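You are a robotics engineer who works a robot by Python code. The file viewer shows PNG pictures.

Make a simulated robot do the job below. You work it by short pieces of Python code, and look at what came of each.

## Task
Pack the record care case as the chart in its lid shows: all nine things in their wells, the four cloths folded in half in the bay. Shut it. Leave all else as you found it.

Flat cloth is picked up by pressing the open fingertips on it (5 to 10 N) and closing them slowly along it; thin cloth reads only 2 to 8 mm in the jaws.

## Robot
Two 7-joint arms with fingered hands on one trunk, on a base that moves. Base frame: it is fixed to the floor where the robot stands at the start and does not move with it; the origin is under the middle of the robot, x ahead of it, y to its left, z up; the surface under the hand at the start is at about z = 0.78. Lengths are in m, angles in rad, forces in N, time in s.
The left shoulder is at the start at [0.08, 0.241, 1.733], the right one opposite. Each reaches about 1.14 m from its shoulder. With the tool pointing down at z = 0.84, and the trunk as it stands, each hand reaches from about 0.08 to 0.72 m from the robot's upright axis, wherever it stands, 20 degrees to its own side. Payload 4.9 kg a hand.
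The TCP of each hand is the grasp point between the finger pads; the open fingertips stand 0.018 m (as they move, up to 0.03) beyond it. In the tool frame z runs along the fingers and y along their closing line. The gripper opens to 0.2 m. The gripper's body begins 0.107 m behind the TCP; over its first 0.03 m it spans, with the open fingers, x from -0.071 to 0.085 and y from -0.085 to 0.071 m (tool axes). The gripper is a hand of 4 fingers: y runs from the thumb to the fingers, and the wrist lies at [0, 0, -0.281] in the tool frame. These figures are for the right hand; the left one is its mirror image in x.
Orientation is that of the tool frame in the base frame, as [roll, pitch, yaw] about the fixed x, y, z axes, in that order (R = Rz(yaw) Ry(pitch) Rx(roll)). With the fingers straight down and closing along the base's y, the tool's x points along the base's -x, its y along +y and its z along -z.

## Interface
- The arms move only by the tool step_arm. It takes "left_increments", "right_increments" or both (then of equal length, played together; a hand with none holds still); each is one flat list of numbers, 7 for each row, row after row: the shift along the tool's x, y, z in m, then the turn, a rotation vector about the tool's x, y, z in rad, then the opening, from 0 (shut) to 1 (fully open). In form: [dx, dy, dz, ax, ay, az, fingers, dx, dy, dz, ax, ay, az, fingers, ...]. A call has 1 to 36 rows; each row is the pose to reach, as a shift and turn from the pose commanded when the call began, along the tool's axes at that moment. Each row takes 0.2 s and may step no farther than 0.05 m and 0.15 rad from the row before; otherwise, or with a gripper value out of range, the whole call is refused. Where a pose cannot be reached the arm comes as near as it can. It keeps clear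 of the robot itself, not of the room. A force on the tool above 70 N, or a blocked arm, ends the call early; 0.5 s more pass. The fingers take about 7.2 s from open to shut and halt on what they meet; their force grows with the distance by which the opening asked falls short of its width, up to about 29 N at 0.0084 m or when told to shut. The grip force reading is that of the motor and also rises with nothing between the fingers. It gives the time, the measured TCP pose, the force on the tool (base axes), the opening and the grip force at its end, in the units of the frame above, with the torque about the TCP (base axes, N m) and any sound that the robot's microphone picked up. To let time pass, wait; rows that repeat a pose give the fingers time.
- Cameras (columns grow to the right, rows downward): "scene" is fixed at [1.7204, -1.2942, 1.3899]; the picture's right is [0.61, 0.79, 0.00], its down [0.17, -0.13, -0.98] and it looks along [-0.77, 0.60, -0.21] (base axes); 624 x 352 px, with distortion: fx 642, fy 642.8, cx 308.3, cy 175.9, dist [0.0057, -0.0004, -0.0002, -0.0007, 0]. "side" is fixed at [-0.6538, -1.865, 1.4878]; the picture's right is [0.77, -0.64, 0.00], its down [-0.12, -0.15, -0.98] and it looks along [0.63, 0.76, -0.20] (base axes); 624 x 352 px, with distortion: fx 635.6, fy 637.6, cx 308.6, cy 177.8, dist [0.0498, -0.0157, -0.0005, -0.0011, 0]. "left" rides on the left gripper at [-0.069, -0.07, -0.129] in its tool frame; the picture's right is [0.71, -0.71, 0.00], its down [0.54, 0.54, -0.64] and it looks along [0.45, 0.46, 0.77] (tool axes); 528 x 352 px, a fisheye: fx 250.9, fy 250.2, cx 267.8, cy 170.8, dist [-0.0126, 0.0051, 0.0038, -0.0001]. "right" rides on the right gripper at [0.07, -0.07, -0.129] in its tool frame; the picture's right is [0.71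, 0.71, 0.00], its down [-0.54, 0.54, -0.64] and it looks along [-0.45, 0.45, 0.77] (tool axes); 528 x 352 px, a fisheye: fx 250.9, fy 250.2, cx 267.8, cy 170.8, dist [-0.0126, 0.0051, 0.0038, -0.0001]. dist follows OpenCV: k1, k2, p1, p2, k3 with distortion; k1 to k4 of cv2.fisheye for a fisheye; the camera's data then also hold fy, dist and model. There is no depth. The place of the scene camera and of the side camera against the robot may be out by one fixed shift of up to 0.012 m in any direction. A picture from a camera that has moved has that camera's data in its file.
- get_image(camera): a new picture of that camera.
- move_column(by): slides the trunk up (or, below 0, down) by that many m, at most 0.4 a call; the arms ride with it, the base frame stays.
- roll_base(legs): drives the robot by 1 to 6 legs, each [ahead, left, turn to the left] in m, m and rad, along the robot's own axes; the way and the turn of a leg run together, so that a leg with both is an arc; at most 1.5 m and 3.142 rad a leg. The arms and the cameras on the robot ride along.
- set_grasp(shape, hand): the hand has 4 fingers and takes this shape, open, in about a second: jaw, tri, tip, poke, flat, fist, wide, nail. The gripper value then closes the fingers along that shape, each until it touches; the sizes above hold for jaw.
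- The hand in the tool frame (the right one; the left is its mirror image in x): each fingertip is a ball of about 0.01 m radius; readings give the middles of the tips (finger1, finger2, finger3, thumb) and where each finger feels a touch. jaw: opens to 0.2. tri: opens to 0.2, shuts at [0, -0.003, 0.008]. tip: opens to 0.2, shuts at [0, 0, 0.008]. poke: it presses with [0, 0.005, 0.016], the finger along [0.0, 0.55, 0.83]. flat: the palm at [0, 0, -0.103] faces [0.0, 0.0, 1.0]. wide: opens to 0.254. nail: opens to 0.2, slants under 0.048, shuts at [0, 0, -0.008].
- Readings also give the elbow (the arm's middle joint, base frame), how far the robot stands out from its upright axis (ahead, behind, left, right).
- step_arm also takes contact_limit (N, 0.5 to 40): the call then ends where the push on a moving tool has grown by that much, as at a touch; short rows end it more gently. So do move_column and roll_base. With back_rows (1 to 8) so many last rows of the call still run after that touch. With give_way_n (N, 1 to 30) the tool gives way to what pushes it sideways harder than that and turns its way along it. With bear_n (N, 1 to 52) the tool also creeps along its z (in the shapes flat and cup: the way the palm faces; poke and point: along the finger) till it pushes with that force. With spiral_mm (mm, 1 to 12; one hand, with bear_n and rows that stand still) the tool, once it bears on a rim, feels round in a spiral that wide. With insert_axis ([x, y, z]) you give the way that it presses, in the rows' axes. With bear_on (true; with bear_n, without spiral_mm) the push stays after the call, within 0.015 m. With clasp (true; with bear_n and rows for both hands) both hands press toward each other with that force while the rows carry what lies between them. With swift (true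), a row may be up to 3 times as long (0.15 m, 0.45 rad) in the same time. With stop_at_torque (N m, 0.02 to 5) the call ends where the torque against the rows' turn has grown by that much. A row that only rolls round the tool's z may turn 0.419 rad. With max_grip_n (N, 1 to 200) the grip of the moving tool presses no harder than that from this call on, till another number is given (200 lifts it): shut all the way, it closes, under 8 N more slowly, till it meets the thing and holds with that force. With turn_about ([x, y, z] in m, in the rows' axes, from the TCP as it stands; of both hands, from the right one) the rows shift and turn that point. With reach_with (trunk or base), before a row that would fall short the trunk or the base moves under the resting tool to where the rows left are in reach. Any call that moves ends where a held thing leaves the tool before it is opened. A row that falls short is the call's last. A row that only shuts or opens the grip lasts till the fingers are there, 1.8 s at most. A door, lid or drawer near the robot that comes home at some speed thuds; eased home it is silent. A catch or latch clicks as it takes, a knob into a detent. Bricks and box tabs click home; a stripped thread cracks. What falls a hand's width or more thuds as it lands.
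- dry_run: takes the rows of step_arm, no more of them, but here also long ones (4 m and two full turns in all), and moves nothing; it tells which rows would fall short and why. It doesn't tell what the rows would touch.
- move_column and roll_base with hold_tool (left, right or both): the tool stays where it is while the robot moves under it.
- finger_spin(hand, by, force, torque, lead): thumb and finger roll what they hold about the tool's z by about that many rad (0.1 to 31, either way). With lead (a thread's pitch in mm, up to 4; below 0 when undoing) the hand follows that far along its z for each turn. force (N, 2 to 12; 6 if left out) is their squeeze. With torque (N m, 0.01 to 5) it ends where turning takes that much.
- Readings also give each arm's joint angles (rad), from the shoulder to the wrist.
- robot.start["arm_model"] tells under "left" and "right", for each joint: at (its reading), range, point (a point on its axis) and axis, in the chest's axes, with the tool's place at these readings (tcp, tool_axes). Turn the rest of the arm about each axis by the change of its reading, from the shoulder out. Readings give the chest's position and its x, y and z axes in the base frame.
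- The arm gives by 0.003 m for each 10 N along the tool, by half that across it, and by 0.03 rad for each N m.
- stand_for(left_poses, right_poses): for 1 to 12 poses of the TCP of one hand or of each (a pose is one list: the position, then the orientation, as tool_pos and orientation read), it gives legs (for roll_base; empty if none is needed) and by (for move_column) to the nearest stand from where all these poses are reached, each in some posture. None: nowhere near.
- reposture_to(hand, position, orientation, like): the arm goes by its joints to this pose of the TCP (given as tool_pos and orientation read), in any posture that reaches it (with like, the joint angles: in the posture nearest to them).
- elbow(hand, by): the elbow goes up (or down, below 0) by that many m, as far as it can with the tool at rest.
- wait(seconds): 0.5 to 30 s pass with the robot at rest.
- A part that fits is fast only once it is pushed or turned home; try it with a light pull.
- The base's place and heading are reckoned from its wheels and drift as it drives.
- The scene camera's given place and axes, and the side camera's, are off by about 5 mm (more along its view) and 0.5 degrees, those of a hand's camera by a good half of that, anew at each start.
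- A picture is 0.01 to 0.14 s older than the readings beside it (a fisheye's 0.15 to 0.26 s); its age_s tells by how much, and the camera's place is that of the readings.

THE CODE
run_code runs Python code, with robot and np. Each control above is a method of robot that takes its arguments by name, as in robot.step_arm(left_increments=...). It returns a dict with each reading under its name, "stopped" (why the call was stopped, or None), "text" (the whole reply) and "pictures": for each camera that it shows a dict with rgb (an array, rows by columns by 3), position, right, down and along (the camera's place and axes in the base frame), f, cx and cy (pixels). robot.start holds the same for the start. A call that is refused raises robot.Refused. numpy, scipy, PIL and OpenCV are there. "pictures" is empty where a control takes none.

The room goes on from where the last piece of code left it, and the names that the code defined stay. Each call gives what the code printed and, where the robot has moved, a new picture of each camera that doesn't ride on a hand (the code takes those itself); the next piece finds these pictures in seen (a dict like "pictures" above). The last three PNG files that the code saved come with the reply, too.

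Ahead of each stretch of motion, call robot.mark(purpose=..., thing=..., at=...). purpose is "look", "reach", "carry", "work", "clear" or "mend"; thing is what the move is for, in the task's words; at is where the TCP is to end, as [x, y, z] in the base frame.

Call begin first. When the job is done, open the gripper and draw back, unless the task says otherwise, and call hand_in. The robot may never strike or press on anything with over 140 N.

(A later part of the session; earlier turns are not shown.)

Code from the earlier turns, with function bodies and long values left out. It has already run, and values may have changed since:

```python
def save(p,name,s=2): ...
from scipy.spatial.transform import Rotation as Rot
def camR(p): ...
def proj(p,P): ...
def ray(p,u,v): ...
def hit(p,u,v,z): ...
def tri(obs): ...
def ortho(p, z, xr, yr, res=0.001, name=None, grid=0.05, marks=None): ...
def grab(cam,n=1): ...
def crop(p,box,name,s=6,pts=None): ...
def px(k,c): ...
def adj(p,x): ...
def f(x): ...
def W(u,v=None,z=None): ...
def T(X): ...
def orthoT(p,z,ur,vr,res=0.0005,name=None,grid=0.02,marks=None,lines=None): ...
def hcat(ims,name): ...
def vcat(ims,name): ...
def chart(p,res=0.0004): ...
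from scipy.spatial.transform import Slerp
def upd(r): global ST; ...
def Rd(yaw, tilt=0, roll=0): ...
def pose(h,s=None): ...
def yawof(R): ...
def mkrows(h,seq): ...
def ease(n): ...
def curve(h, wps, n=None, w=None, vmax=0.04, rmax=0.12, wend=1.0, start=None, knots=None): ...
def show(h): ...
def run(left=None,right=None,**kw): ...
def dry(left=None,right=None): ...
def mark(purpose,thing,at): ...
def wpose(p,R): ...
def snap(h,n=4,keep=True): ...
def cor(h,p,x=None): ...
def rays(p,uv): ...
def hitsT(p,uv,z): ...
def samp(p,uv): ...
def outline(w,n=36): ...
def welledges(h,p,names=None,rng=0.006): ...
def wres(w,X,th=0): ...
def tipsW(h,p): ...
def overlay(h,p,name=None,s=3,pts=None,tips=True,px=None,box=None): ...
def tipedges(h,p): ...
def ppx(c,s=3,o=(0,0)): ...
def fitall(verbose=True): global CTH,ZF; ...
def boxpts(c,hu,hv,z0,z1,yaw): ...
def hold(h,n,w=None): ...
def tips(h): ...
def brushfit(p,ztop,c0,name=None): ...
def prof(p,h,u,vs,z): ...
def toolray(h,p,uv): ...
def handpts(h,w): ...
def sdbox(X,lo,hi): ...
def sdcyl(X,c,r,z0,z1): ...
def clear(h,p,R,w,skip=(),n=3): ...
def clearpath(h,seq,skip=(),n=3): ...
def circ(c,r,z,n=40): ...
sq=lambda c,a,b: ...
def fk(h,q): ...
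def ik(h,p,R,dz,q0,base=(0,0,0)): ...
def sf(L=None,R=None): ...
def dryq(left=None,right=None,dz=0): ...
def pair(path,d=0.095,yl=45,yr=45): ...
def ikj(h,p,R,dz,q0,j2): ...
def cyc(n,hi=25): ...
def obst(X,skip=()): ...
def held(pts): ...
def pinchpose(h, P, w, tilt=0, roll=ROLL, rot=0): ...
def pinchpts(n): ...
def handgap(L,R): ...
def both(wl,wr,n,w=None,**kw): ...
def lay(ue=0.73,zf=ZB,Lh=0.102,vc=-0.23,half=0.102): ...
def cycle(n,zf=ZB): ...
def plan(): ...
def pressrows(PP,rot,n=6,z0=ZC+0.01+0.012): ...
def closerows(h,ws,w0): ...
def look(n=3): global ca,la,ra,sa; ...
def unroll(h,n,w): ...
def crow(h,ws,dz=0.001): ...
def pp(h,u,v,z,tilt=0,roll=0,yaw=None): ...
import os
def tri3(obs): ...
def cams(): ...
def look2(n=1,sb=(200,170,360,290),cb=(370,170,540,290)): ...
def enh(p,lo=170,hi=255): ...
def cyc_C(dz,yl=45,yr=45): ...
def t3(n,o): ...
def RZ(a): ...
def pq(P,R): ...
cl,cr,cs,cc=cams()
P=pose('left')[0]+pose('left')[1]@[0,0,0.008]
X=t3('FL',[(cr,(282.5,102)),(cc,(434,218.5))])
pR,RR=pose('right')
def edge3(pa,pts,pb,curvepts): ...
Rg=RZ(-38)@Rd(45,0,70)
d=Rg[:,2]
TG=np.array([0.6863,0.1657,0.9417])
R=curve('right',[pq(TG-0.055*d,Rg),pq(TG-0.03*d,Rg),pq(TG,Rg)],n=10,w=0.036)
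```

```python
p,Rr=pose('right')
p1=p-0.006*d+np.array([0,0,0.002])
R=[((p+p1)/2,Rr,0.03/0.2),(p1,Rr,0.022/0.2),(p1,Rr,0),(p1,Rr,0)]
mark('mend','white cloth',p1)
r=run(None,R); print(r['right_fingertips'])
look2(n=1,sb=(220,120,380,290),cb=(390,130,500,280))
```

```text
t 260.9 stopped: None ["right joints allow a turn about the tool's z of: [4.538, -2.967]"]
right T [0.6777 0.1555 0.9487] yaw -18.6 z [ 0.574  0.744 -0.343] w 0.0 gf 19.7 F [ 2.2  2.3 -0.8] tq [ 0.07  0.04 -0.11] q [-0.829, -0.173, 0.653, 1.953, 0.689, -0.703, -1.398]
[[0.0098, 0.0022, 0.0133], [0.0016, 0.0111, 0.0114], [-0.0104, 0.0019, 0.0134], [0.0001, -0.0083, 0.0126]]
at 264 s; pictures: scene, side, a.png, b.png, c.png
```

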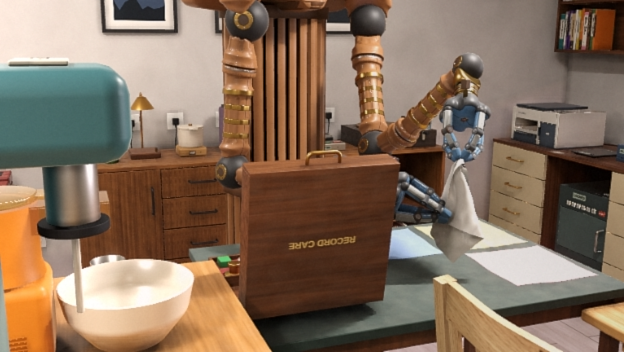

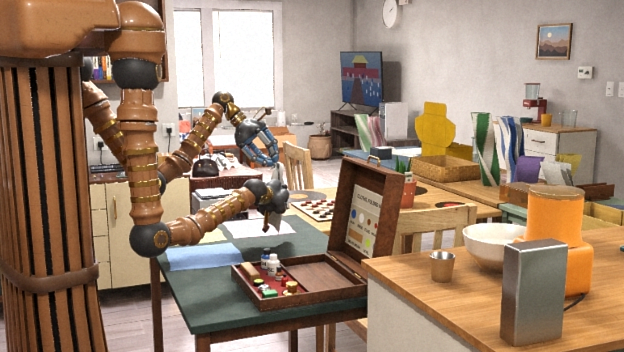

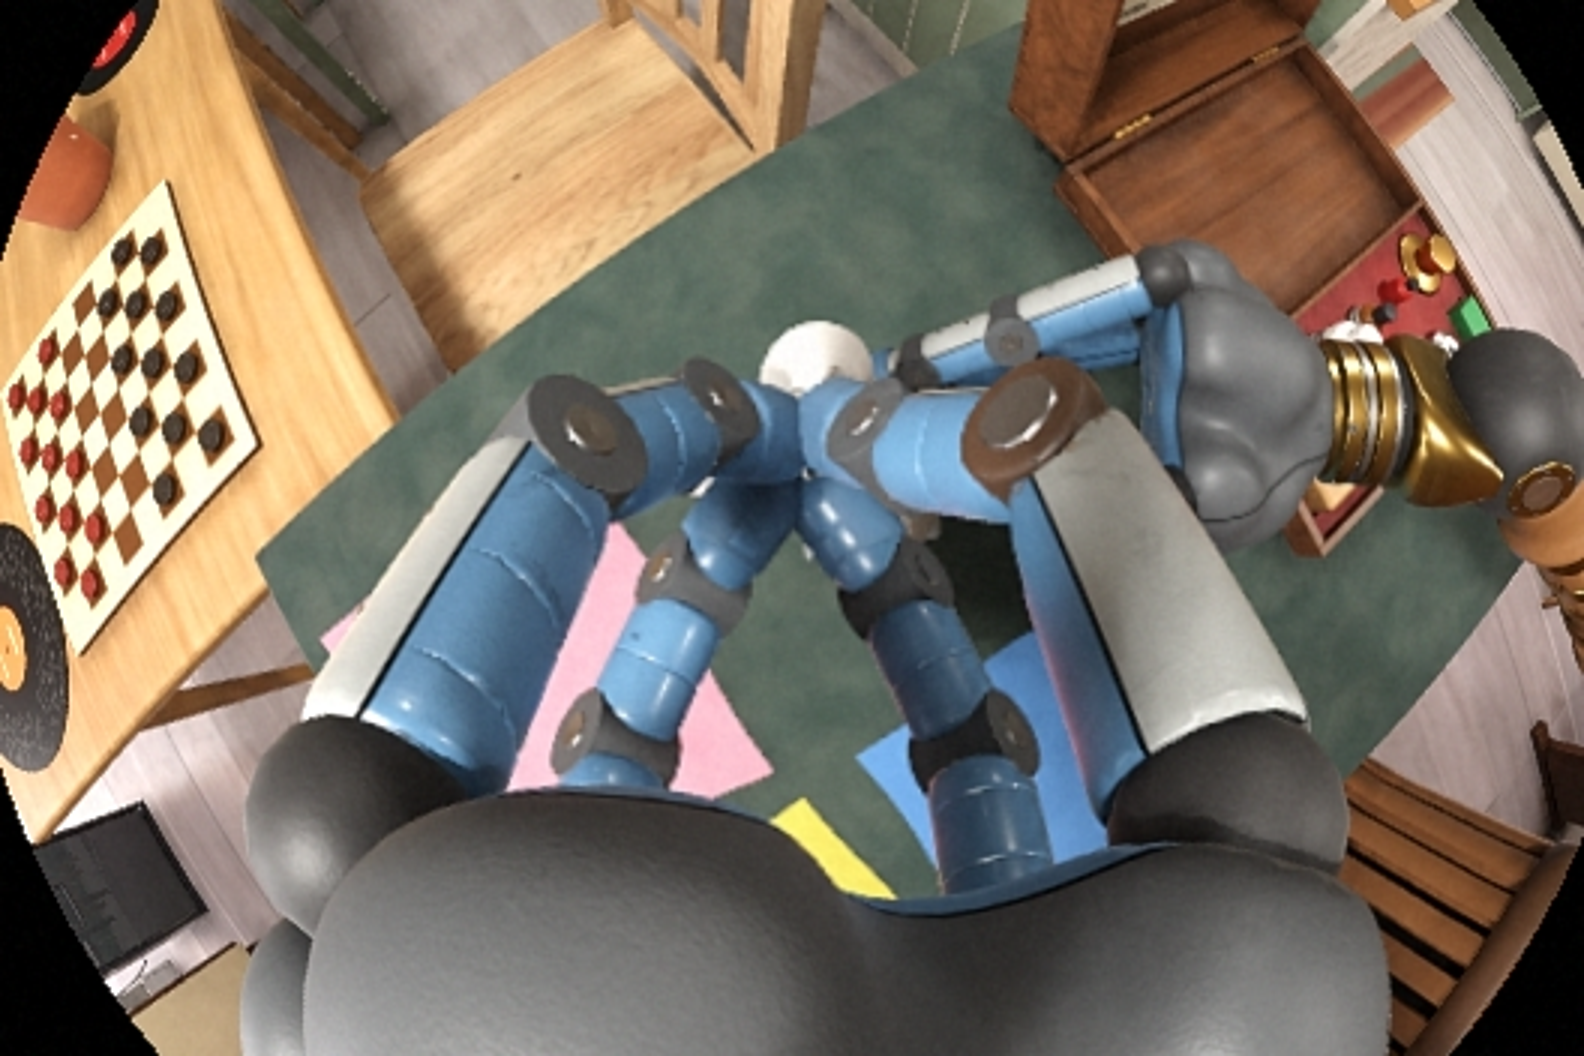

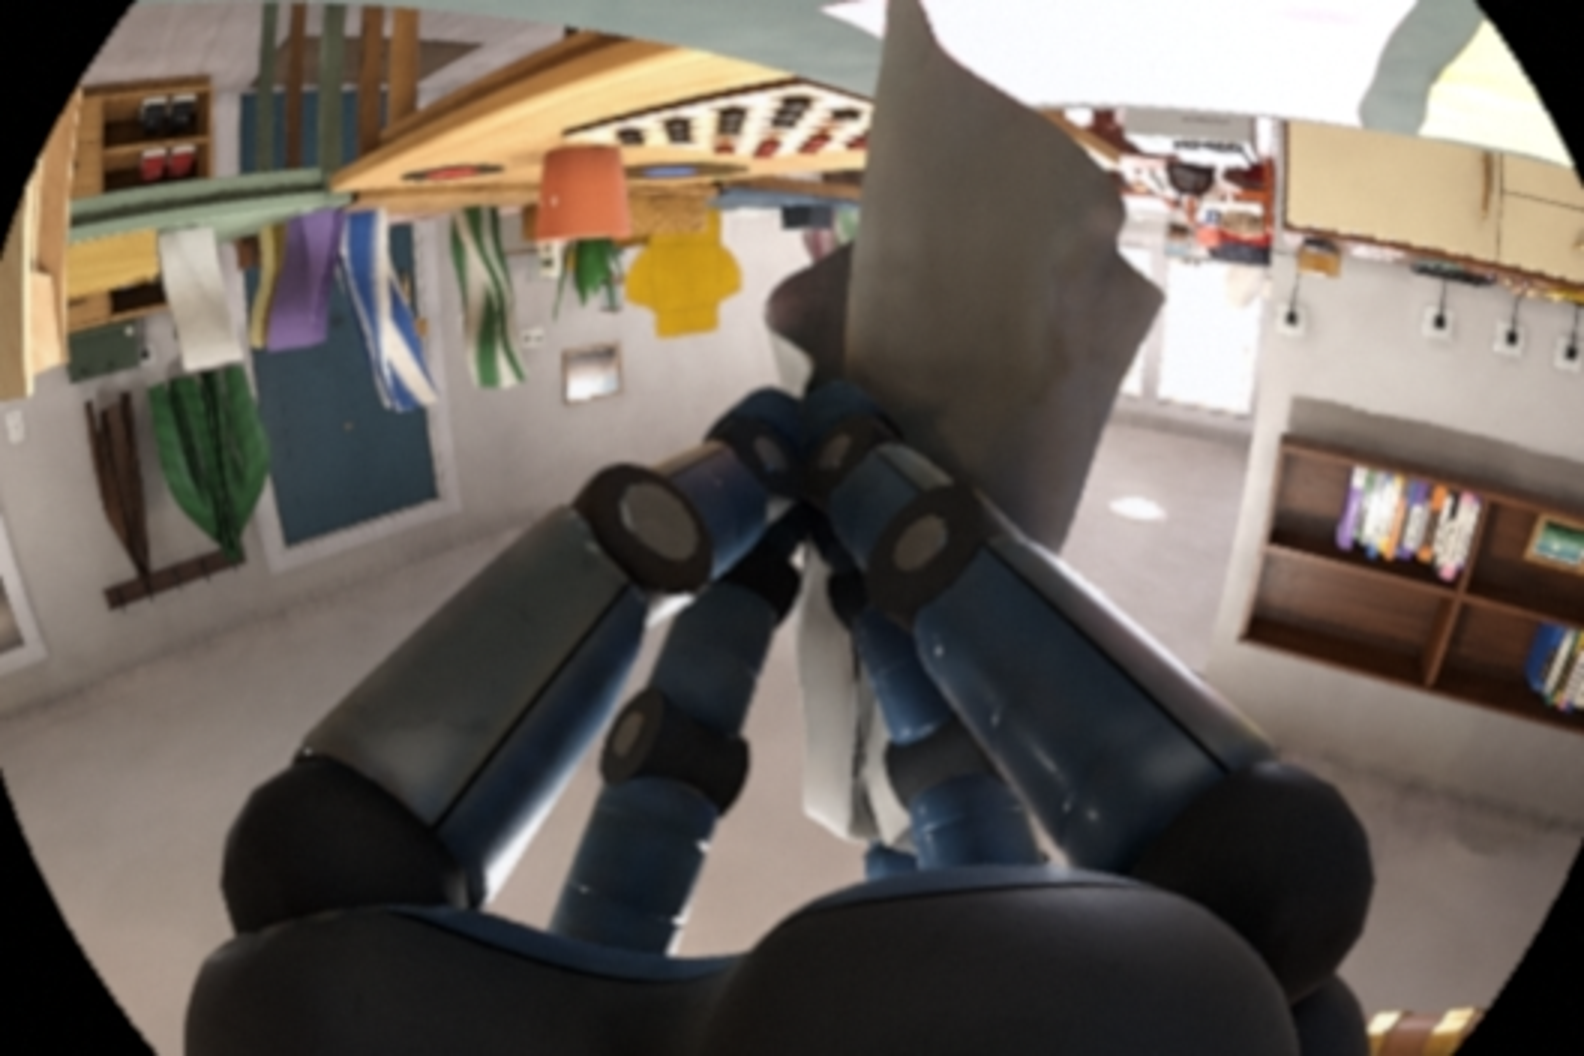

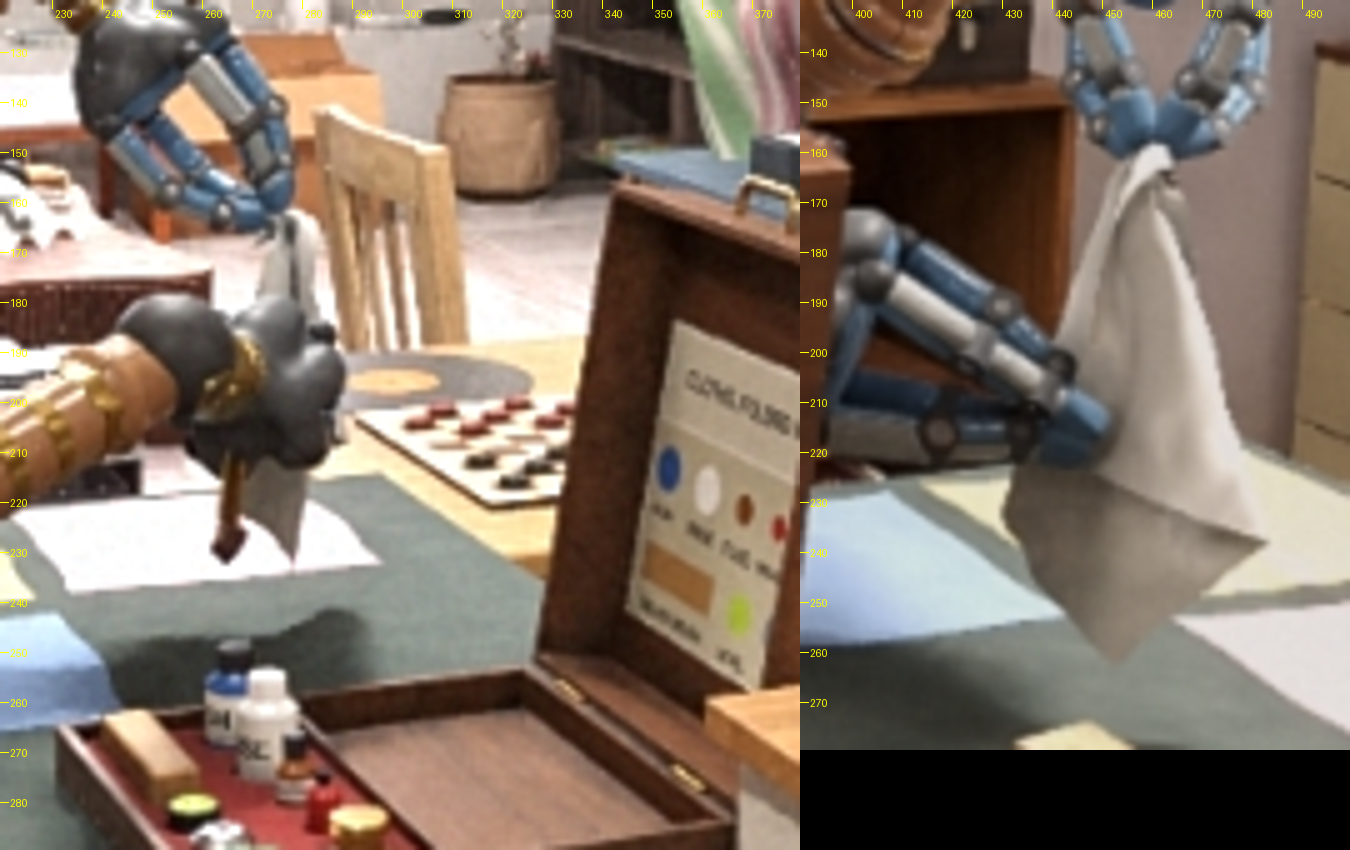

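```python
def pinchpt(h):
    p,R=pose(h); return p+R@np.array([0,0,0.008])
PLs=pinchpt('left'); PRs=pinchpt('right'); print(PLs,PRs,np.linalg.norm(PLs-PRs))
RL1=Rd(-25,35,-14); RR1=Rd(45,35,14)
PL1=np.array([0.67,0.22,1.035]); PR1=np.array([0.67,0.072,1.055])
RL0=pose('left')[1]; RR0=pose('right')[1]
def slerp(A,B,t): return Slerp([0,1],Rot.from_matrix([A,B]))([t])[0].as_matrix()
N=18; L=[];R=[]
for e in np.clip(ease(N),0,1):
    pl=PLs+(PL1-PLs)*e**1.5
    a=PRs-PLs; b=PR1-PL1; v=a*(1-e)+b*e; v=v/np.linalg.norm(v)*(np.linalg.norm(a)*(1-e)+np.linalg.norm(b)*e-0.006*np.sin(np.pi*e))
    L.append(pq(pl,slerp(RL0,RL1,e))+(0,)); R.append(pq(pl+v,slerp(RR0,RR1,e))+(0,))
print(handgap(L,R)); clearpath('right',R); clearpath('left',L); rr=dry(L,R)
```

```text
[0.6704664  0.21082081 1.09024815] [0.68229998 0.16148377 0.94595911] 0.15294935330900353
(0.0467, 17)
clear [('wash', (0.1079, 4)), ('lwall', (0.1113, 1)), ('div', (0.1114, 1))]
clear [('lid', (0.291, 1)), ('wash', (0.3447, 17)), ('lwall', (0.3461, 17))]
every row is in reach
left fingertips at the last pose, as now bent (base frame): [[0.708, -0.002, 1.042], [0.71, 0.011, 1.041], [0.699, 0.013, 1.029], [0.696, -0.005, 1.036]]
right fingertips at the last pose, as now bent (base frame): [[0.654, -0.142, 1.045], [0.656, -0.13, 1.048], [0.668, -0.133, 1.056], [0.665, -0.145, 1.054]]
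at 265 s; pictures: scene, side
```

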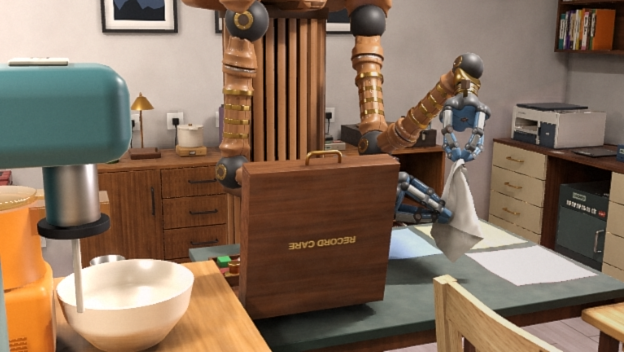

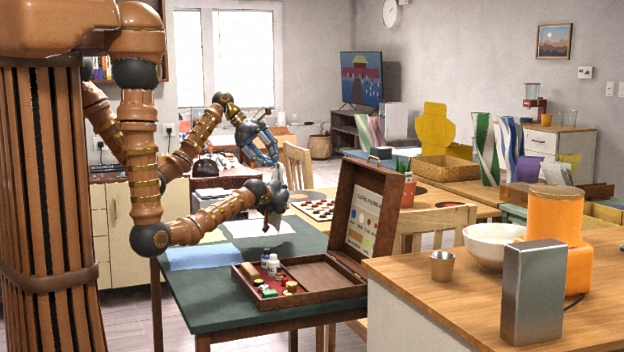

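```python
mark('mend','white cloth',R[-1][0])
r=run(L,R); print(r['left_fingertips'],r['right_fingertips'])
if r['stopped'] is None:
    mark('carry','white cloth',R[-1][0]+[0,0,0.06])
    r=upd(robot.move_column(by=0.06)); show('left'); show('right'); print(r['stopped'],r['chest position'])
r=upd(robot.wait(seconds=0.5))
look2(n=1,sb=(220,120,380,290),cb=(370,110,520,280))
```

```text
t 269.1 stopped: None ["left joints allow a turn about the tool's z of: [4.189, -3.84]", "right joints allow a turn about the tool's z of: [3.84, -0.873]"]
left T [0.6655 0.2219 1.0416] yaw -31.1 z [ 0.556 -0.242 -0.795] w 0.0133 gf 20.0 F [ 1.2 -2.2  1.3] tq [0.7  0.51 0.47] q [-0.625, 0.328, 0.447, 2.011, 0.195, -1.738, 0.986]
right T [0.6647 0.0701 1.0613] yaw 54.7 z [ 0.561  0.24  -0.792] w 0.0 gf 20.1 F [ 0.6  2.4 -1.2] tq [-0.11  0.03 -0.33] q [-0.862, 0.195, 0.703, 2.285, -0.15, -1.766, -2.07]
[[-0.0085, -0.0005, 0.0054], [-0.0005, 0.0112, 0.0016], [0.0126, 0.0021, 0.0048], [-0.0005, -0.0111, 0.0062]] [[0.0115, 0.0024, 0.0132], [0.0016, 0.0111, 0.0114], [-0.0098, 0.0024, 0.0127], [0.0, -0.0069, 0.0106]]
left T [0.6655 0.2222 1.1006] yaw -31.2 z [ 0.556 -0.242 -0.795] w 0.0133 gf 19.7 F [ 0.9 -1.8  1.8] tq [0.54 0.46 0.27] q [-0.637, 0.33, 0.463, 2.011, 0.192, -1.74, 0.979]
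right T [0.6652 0.0698 1.1205] yaw 54.7 z [ 0.56   0.242 -0.793] w 0.0 gf 19.5 F [ 1.2  2.1 -0.4] tq [-0.32  0.16 -0.43] q [-0.864, 0.197, 0.709, 2.283, -0.15, -1.766, -2.072]
None [0.005, -0.0004, 1.4923]
at 275 s; pictures: scene, side, a.png, b.png, c.png
```

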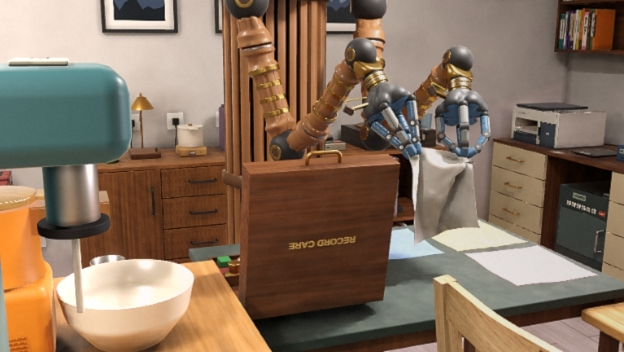

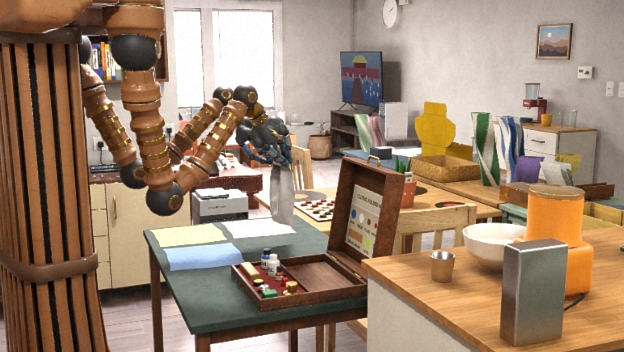

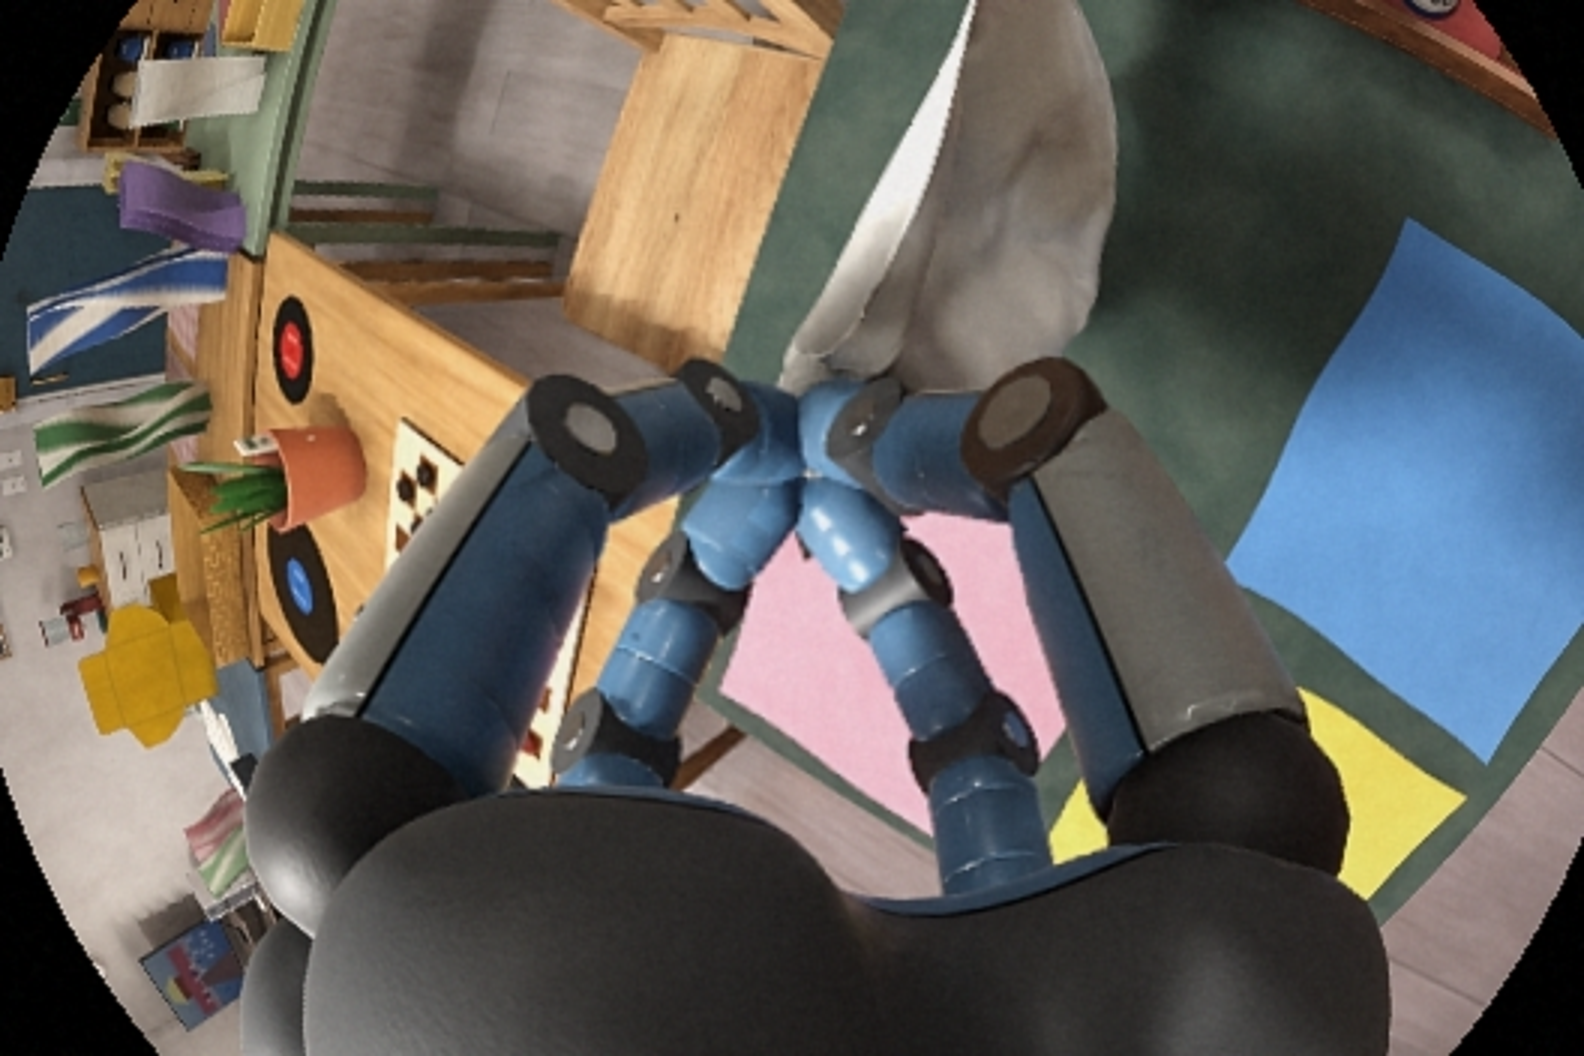

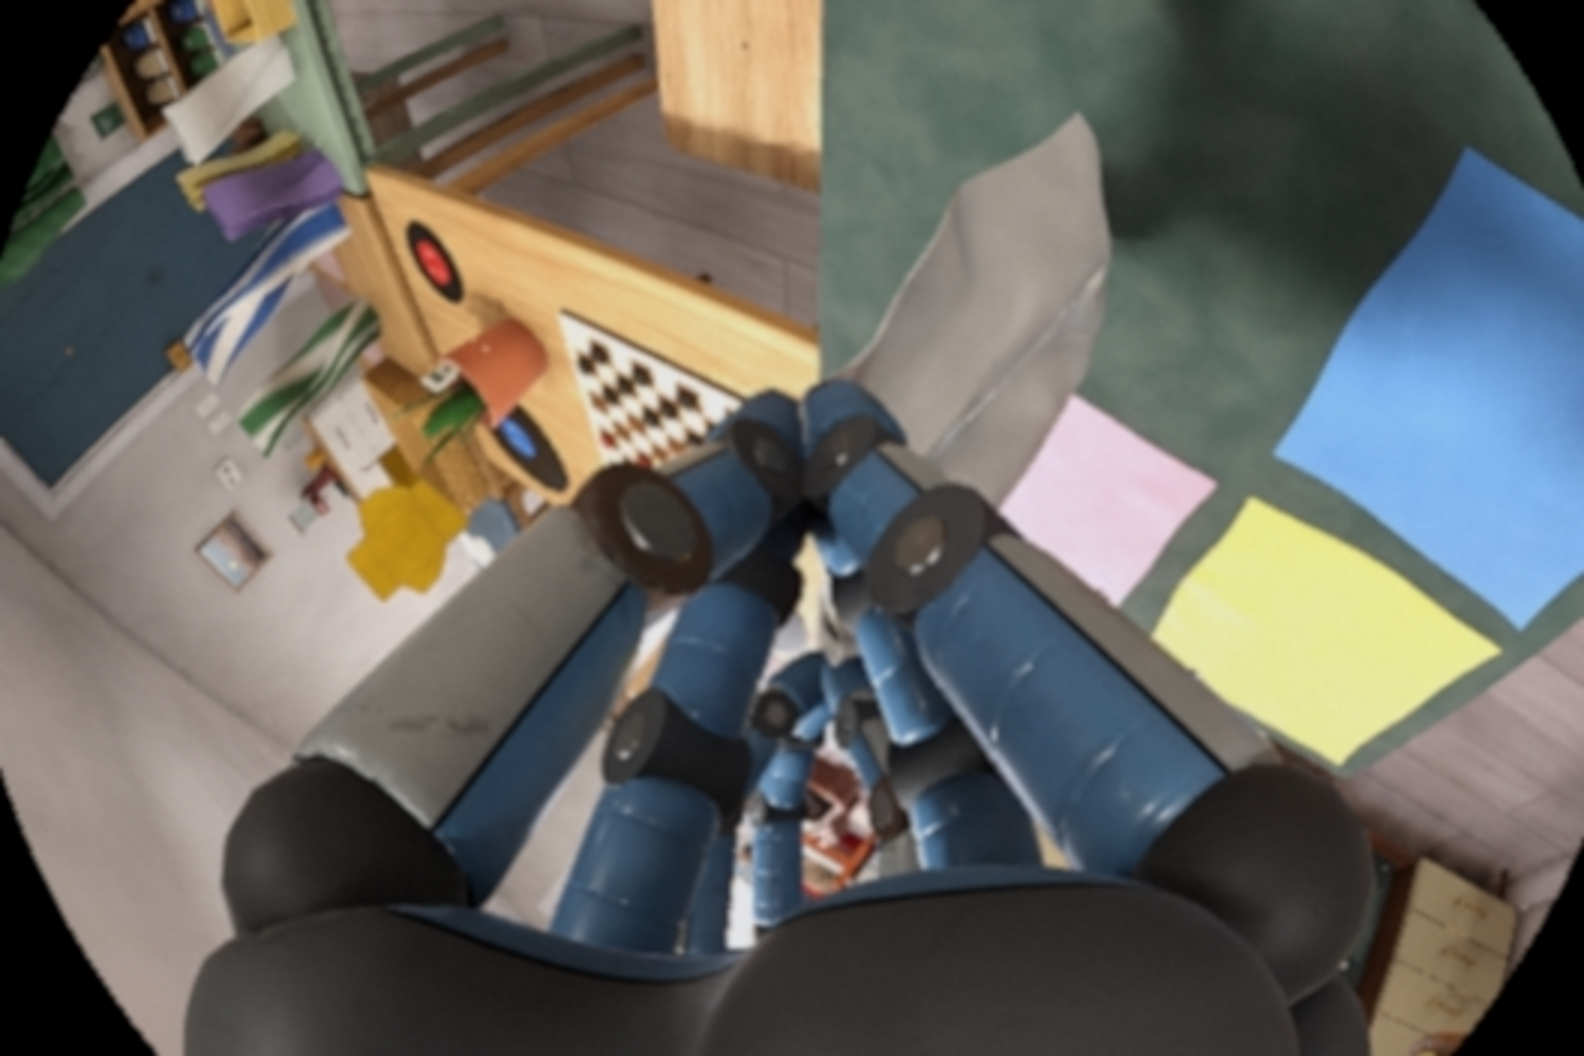

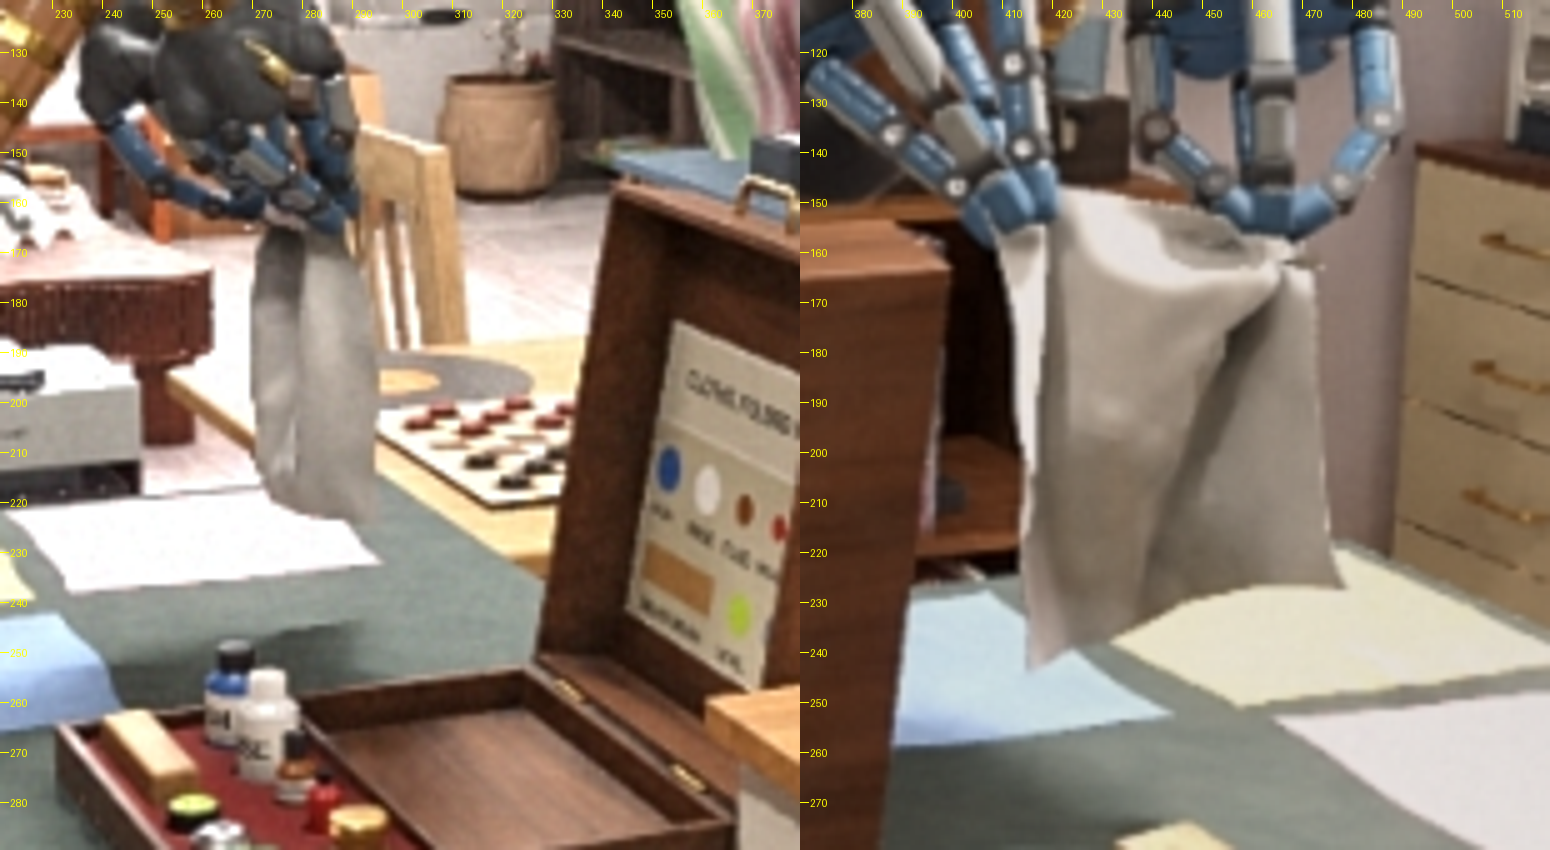

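```python
look(2); cl,cr,cs,cc=cams()
PLs=pinchpt('left'); PRs=pinchpt('right'); print(PLs,PRs,np.linalg.norm(PLs-PRs))
P=PRs
t3('BR',[(cr,ppx((1080,112))),(cc,(415,243.5)),(cs,(294,224))])
P=PLs
t3('BL',[(cl,ppx((806,560))),(cc,(478,227))])
crop(ra,(270,25,385,180),'a.png',7)
crop(la,(250,0,385,200),'b.png',5)
hcat([crop(sa,(255,150,305,235),None,11),crop(ca,(400,140,490,250),None,9)],'c.png')
```

```text
[0.66991429 0.22038382 1.09463755] [0.66967987 0.07171559 1.11456598] 0.14999813326550931
BR [0.6923 0.0735 0.8804] [0.0092, 0.007, 0.0041] 0.235
BL [0.7042 0.2995 0.9211] [0.0343, 0.0343] 0.194
at 280 s; pictures: a.png, b.png, c.png
```

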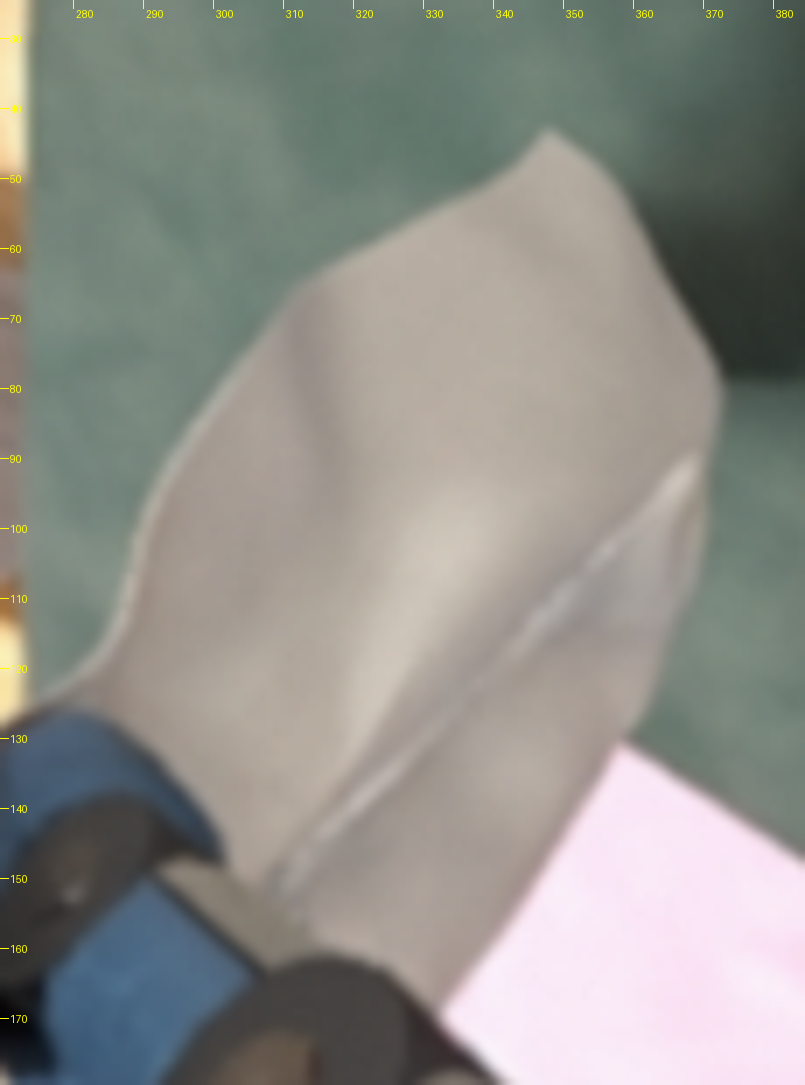

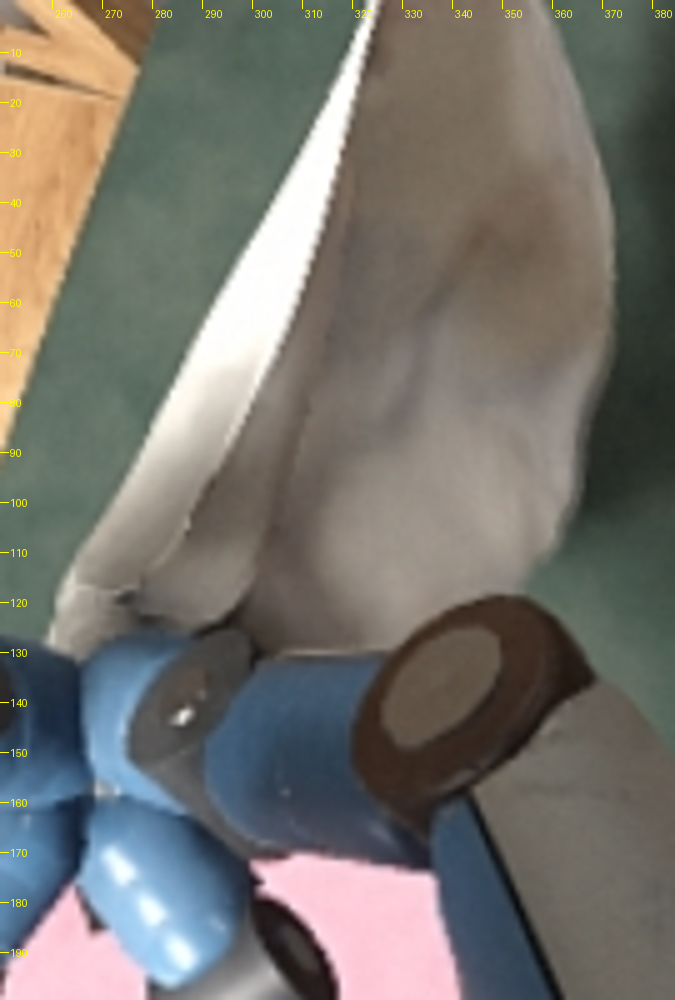

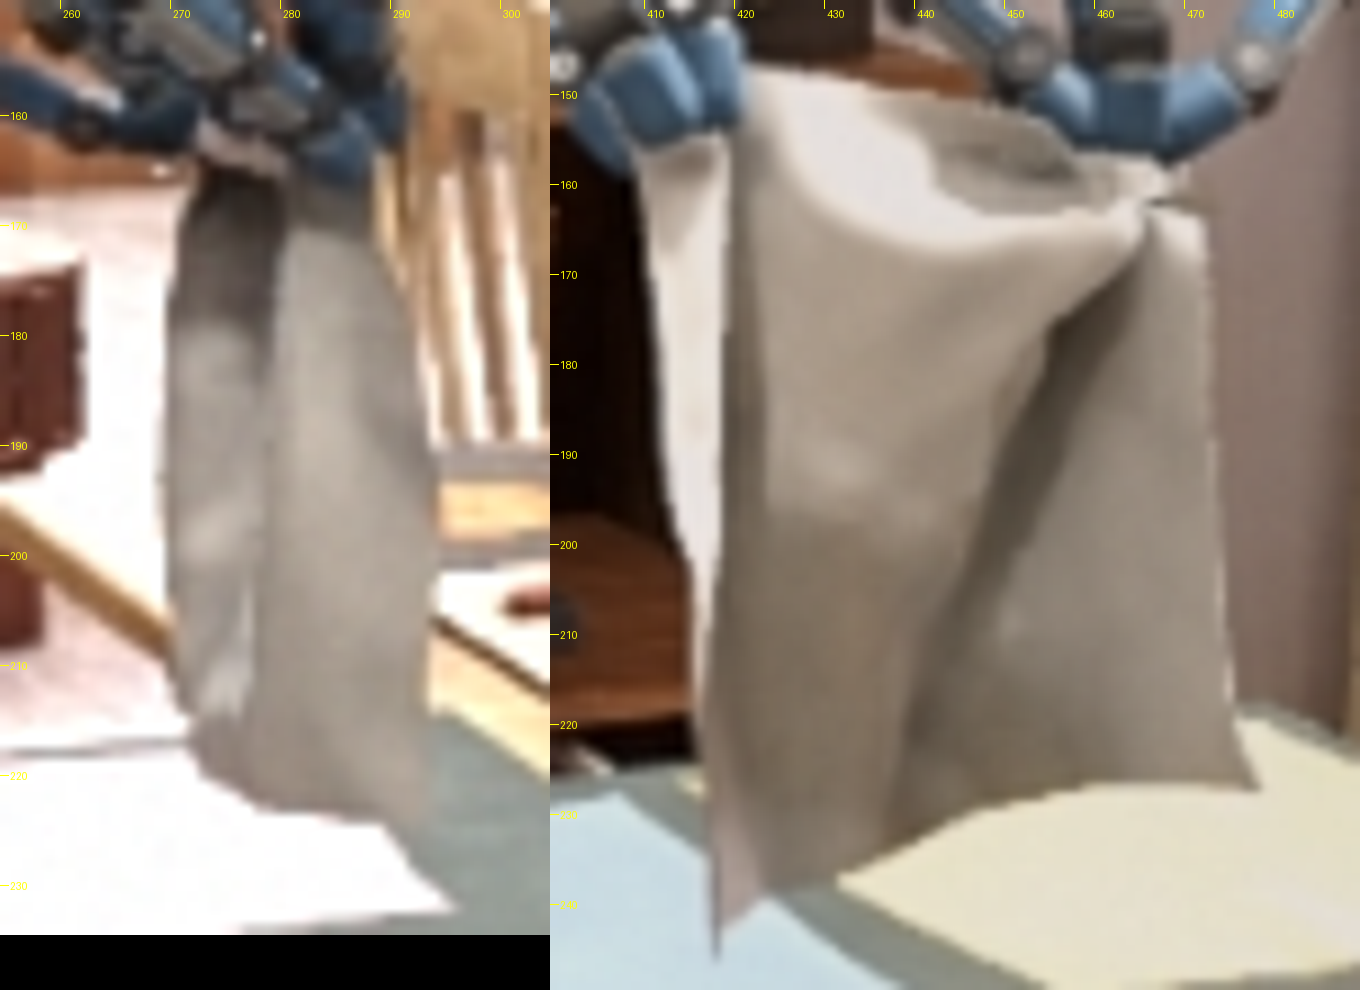

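```python
P=PLs
t3('BL',[(cs,(276,213)),(cc,(478.3,227.3))])
P=PRs
t3('BR',[(cr,(348,43)),(cc,(418,246))])
for z in (0.91,0.90,0.89): 
    X=hitsT(cc,[(478.3,227.3)],z)[0]; print(X.round(3),np.linalg.norm(X-PLs).round(3))
for yaw in (45,25,10):
  for (u,z,t,ro) in ((0.725,1.02,35,14),(0.60,0.915,22,10),(0.66,0.89,22,10),(0.715,0.812,15,8),(0.715,0.812,22,8),(0.715,0.812,22,0)):
    p,R=pq((u,-0.34,z),Rd(yaw,t,ro)); pl,Rl=pq((u-0.03,-0.188,max(z-0.03,0.812)),Rd(-25,t,-14))
    print(yaw,u,z,t,ro,clear('right',p,R,0.0,n=2),clear('left',pl,Rl,0.0,n=2),handgap([(pl,Rl,0)],[(p,R,0)])[0])
```

```text
BL [0.6912 0.2723 0.8885] [0.013, 0.013] 0.214
BR [0.7008 0.0844 0.8761] [0.001, 0.001] 0.241
[0.715 0.258 0.91 ] 0.194
[0.688 0.278 0.9  ] 0.204
[0.66  0.297 0.89 ] 0.219
45 0.725 1.02 35 14 [('lid', 0.0544), ('counter', 0.1085)] [('lid', 0.0986), ('rinse', 0.1449)] 0.0526
45 0.6 0.915 22 10 [('weight', 0.0785), ('div', 0.0873)] [('rinse', 0.0147), ('wash', 0.0416)] 0.0433
45 0.66 0.89 22 10 [('counter', 0.0376), ('rwall', 0.0692)] [('rinse', 0.0185), ('wash', 0.0279)] 0.0433
45 0.715 0.812 15 8 [('counter', 0.0038), ('rwall', 0.0074)] [('div', 0.0372), ('back', 0.0373)] 0.0404
45 0.715 0.812 22 8 [('rwall', 0.0041), ('back', 0.0124)] [('div', 0.0301), ('foam', 0.0399)] 0.041
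45 0.715 0.812 22 0 [('rwall', 0.0098), ('back', 0.0133)] [('div', 0.0301), ('foam', 0.0399)] 0.0232
25 0.725 1.02 35 14 [('lid', 0.0587), ('counter', 0.1123)] [('lid', 0.0986), ('rinse', 0.1449)] 0.0428
25 0.6 0.915 22 10 [('weight', 0.0771), ('div', 0.0867)] [('rinse', 0.0147), ('wash', 0.0416)] 0.033
25 0.66 0.89 22 10 [('counter', 0.034), ('rwall', 0.0702)] [('rinse', 0.0185), ('wash', 0.0279)] 0.033
25 0.715 0.812 15 8 [('counter', 0.0046), ('rwall', 0.0097)] [('div', 0.0372), ('back', 0.0373)] 0.0324
25 0.715 0.812 22 8 [('counter', 0.0046), ('rwall', 0.0102)] [('div', 0.0301), ('foam', 0.0399)] 0.0335
25 0.715 0.812 22 0 [('back', 0.0111), ('rwall', 0.0141)] [('div', 0.0301), ('foam', 0.0399)] 0.0164
10 0.725 1.02 35 14 [('lid', 0.0616), ('counter', 0.117)] [('lid', 0.0986), ('rinse', 0.1449)] 0.0383
10 0.6 0.915 22 10 [('weight', 0.0768), ('div', 0.0867)] [('rinse', 0.0147), ('wash', 0.0416)] 0.0279
10 0.66 0.89 22 10 [('counter', 0.0397), ('rwall', 0.0707)] [('rinse', 0.0185), ('wash', 0.0279)] 0.0279
10 0.715 0.812 15 8 [('counter', -0.0001), ('rwall', 0.0067)] [('div', 0.0372), ('back', 0.0373)] 0.0273
10 0.715 0.812 22 8 [('counter', 0.0031), ('rwall', 0.0067)] [('div', 0.0301), ('foam', 0.0399)] 0.0283
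10 0.715 0.812 22 0 [('back', 0.0103), ('rwall', 0.0112)] [('div', 0.0301), ('foam', 0.0399)] 0.0109
at 280 s; pictures: none, as the robot has not moved
```

```python
VR=-0.33; VL=VR+0.150
def wp(u,z,t,dzl=0.04,ul=None,vs=0,rl=-16,rr=10,zl=None):
    return pq((u if ul is None else ul,VL+vs,z-dzl if zl is None else zl),Rd(-25,t,rl)),pq((u,VR+vs,z),Rd(45,t,rr))
W1=[wp(0.685,1.105,35,0.035,vs=0.25),wp(0.70,1.09,35,vs=0.06),wp(0.708,1.07,34,vs=0.0),wp(0.712,1.042,33)]
L,R=both([w[0] for w in W1],[w[1] for w in W1],n=22)
print(len(L),handgap(L,R),max(np.linalg.norm((a[0]+a[1]@[0,0,.008])-(b[0]+b[1]@[0,0,.008])) for a,b in zip(L,R))); clearpath('right',R); clearpath('left',L); rr=dry(L,R)
W2=[wp(0.712,1.042,33),wp(0.745,1.035,33),wp(0.73,1.015,31),wp(0.60,0.91,17),wp(0.66,0.885,18,ul=0.645,zl=0.85),wp(0.712,0.815,20,ul=0.678,zl=0.815,rr=3,rl=-18)]
print(dryq([w[0] for w in W2],[w[1] for w in W2]))
for a,b in W2: print(clear('left',*a,0.0,n=2),clear('right',*b,0.0,n=2),handgap([a+(0,)],[b+(0,)])[0])
```

```text
22 (0.0465, 8) 0.15552815472537554
clear [('lid', (0.0726, 21)), ('counter', (0.1374, 21)), ('back', (0.2155, 21))]
clear [('lid', (0.0787, 21)), ('wash', (0.1637, 21)), ('rinse', (0.1667, 21))]
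every row is in reach
left fingertips at the last pose, as now bent (base frame): [[0.625, -0.396, 1.01], [0.628, -0.383, 1.008], [0.616, -0.381, 0.998], [0.613, -0.399, 1.004]]
right fingertips at the last pose, as now bent (base frame): [[0.57, -0.538, 1.033], [0.572, -0.525, 1.037], [0.585, -0.527, 1.043], [0.58, -0.54, 1.043]]
every row is in reach
[('lid', 0.0787), ('wash', 0.1637)] [('lid', 0.0726), ('counter', 0.1374)] 0.047
[('lid', 0.0489), ('back', 0.1642)] [('lid', 0.039), ('counter', 0.1292)] 0.047
[('lid', 0.0569), ('back', 0.146)] [('lid', 0.048), ('counter', 0.1132)] 0.0469
[('rinse', 0.017), ('wash', 0.0248)] [('weight', 0.0747), ('div', 0.0828)] 0.0452
[('wash', 0.0303), ('rinse', 0.0312)] [('counter', 0.04), ('rwall', 0.0703)] 0.047
[('div', 0.0271), ('foam', 0.0379)] [('back', 0.0163), ('rwall', 0.0175)] 0.0402
at 280 s; pictures: scene, side
```

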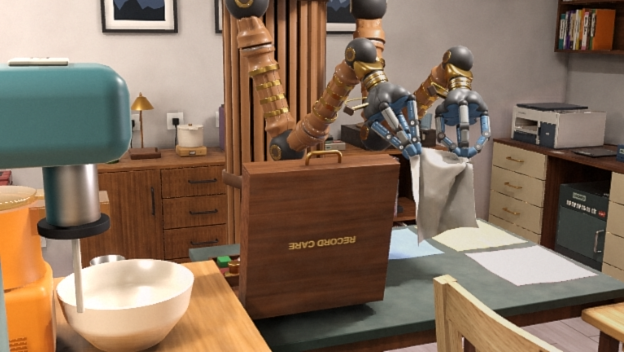

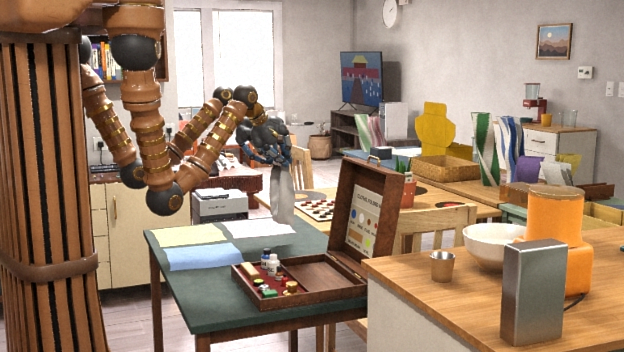

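```python
VL=VR+0.147
W1=[wp(0.685,1.105,35,0.035,vs=0.25),wp(0.70,1.09,35,vs=0.06),wp(0.706,1.07,34,vs=0.0),wp(0.708,1.045,33)]
L,R=both([w[0] for w in W1],[w[1] for w in W1],n=24)
mark('carry','white cloth',(0.708,-0.255,1.03))
r=run(L,R)
r=upd(robot.wait(seconds=1.0))
def look3(n=1,sb=(240,130,390,310)):
    global la,ra,sa,ca
    la=snap('left',n,keep=False); ra=snap('right',n,keep=False); sa=grab('side',n)
    overlay('left',la,'a.png',3,tips=False); overlay('right',ra,'b.png',3,tips=False); crop(sa,sb,'c.png',7)
look3()
```

```text
t 285.6 stopped: None ["left joints allow a turn about the tool's z of: [6.283, -1.92]", "right joints allow a turn about the tool's z of: [2.094, -0.175]"]
left T [ 0.7043 -0.1823  1.0121] yaw -30.4 z [ 0.524 -0.275 -0.806] w 0.0133 gf 20.3 F [ 2.  -0.8  1.5] tq [0.35 0.55 0.18] q [-1.042, 0.529, 0.227, 1.433, -0.124, -1.309, 1.536]
right T [ 0.7045 -0.3321  1.0528] yaw 53.0 z [ 0.537  0.171 -0.826] w 0.0 gf 19.7 F [0.5 0.9 0. ] tq [-0.03  0.14 -0.24] q [-0.133, 0.183, 0.937, 2.155, 0.29, -1.826, -2.787]
at 287 s; pictures: scene, side, a.png, b.png, c.png
```

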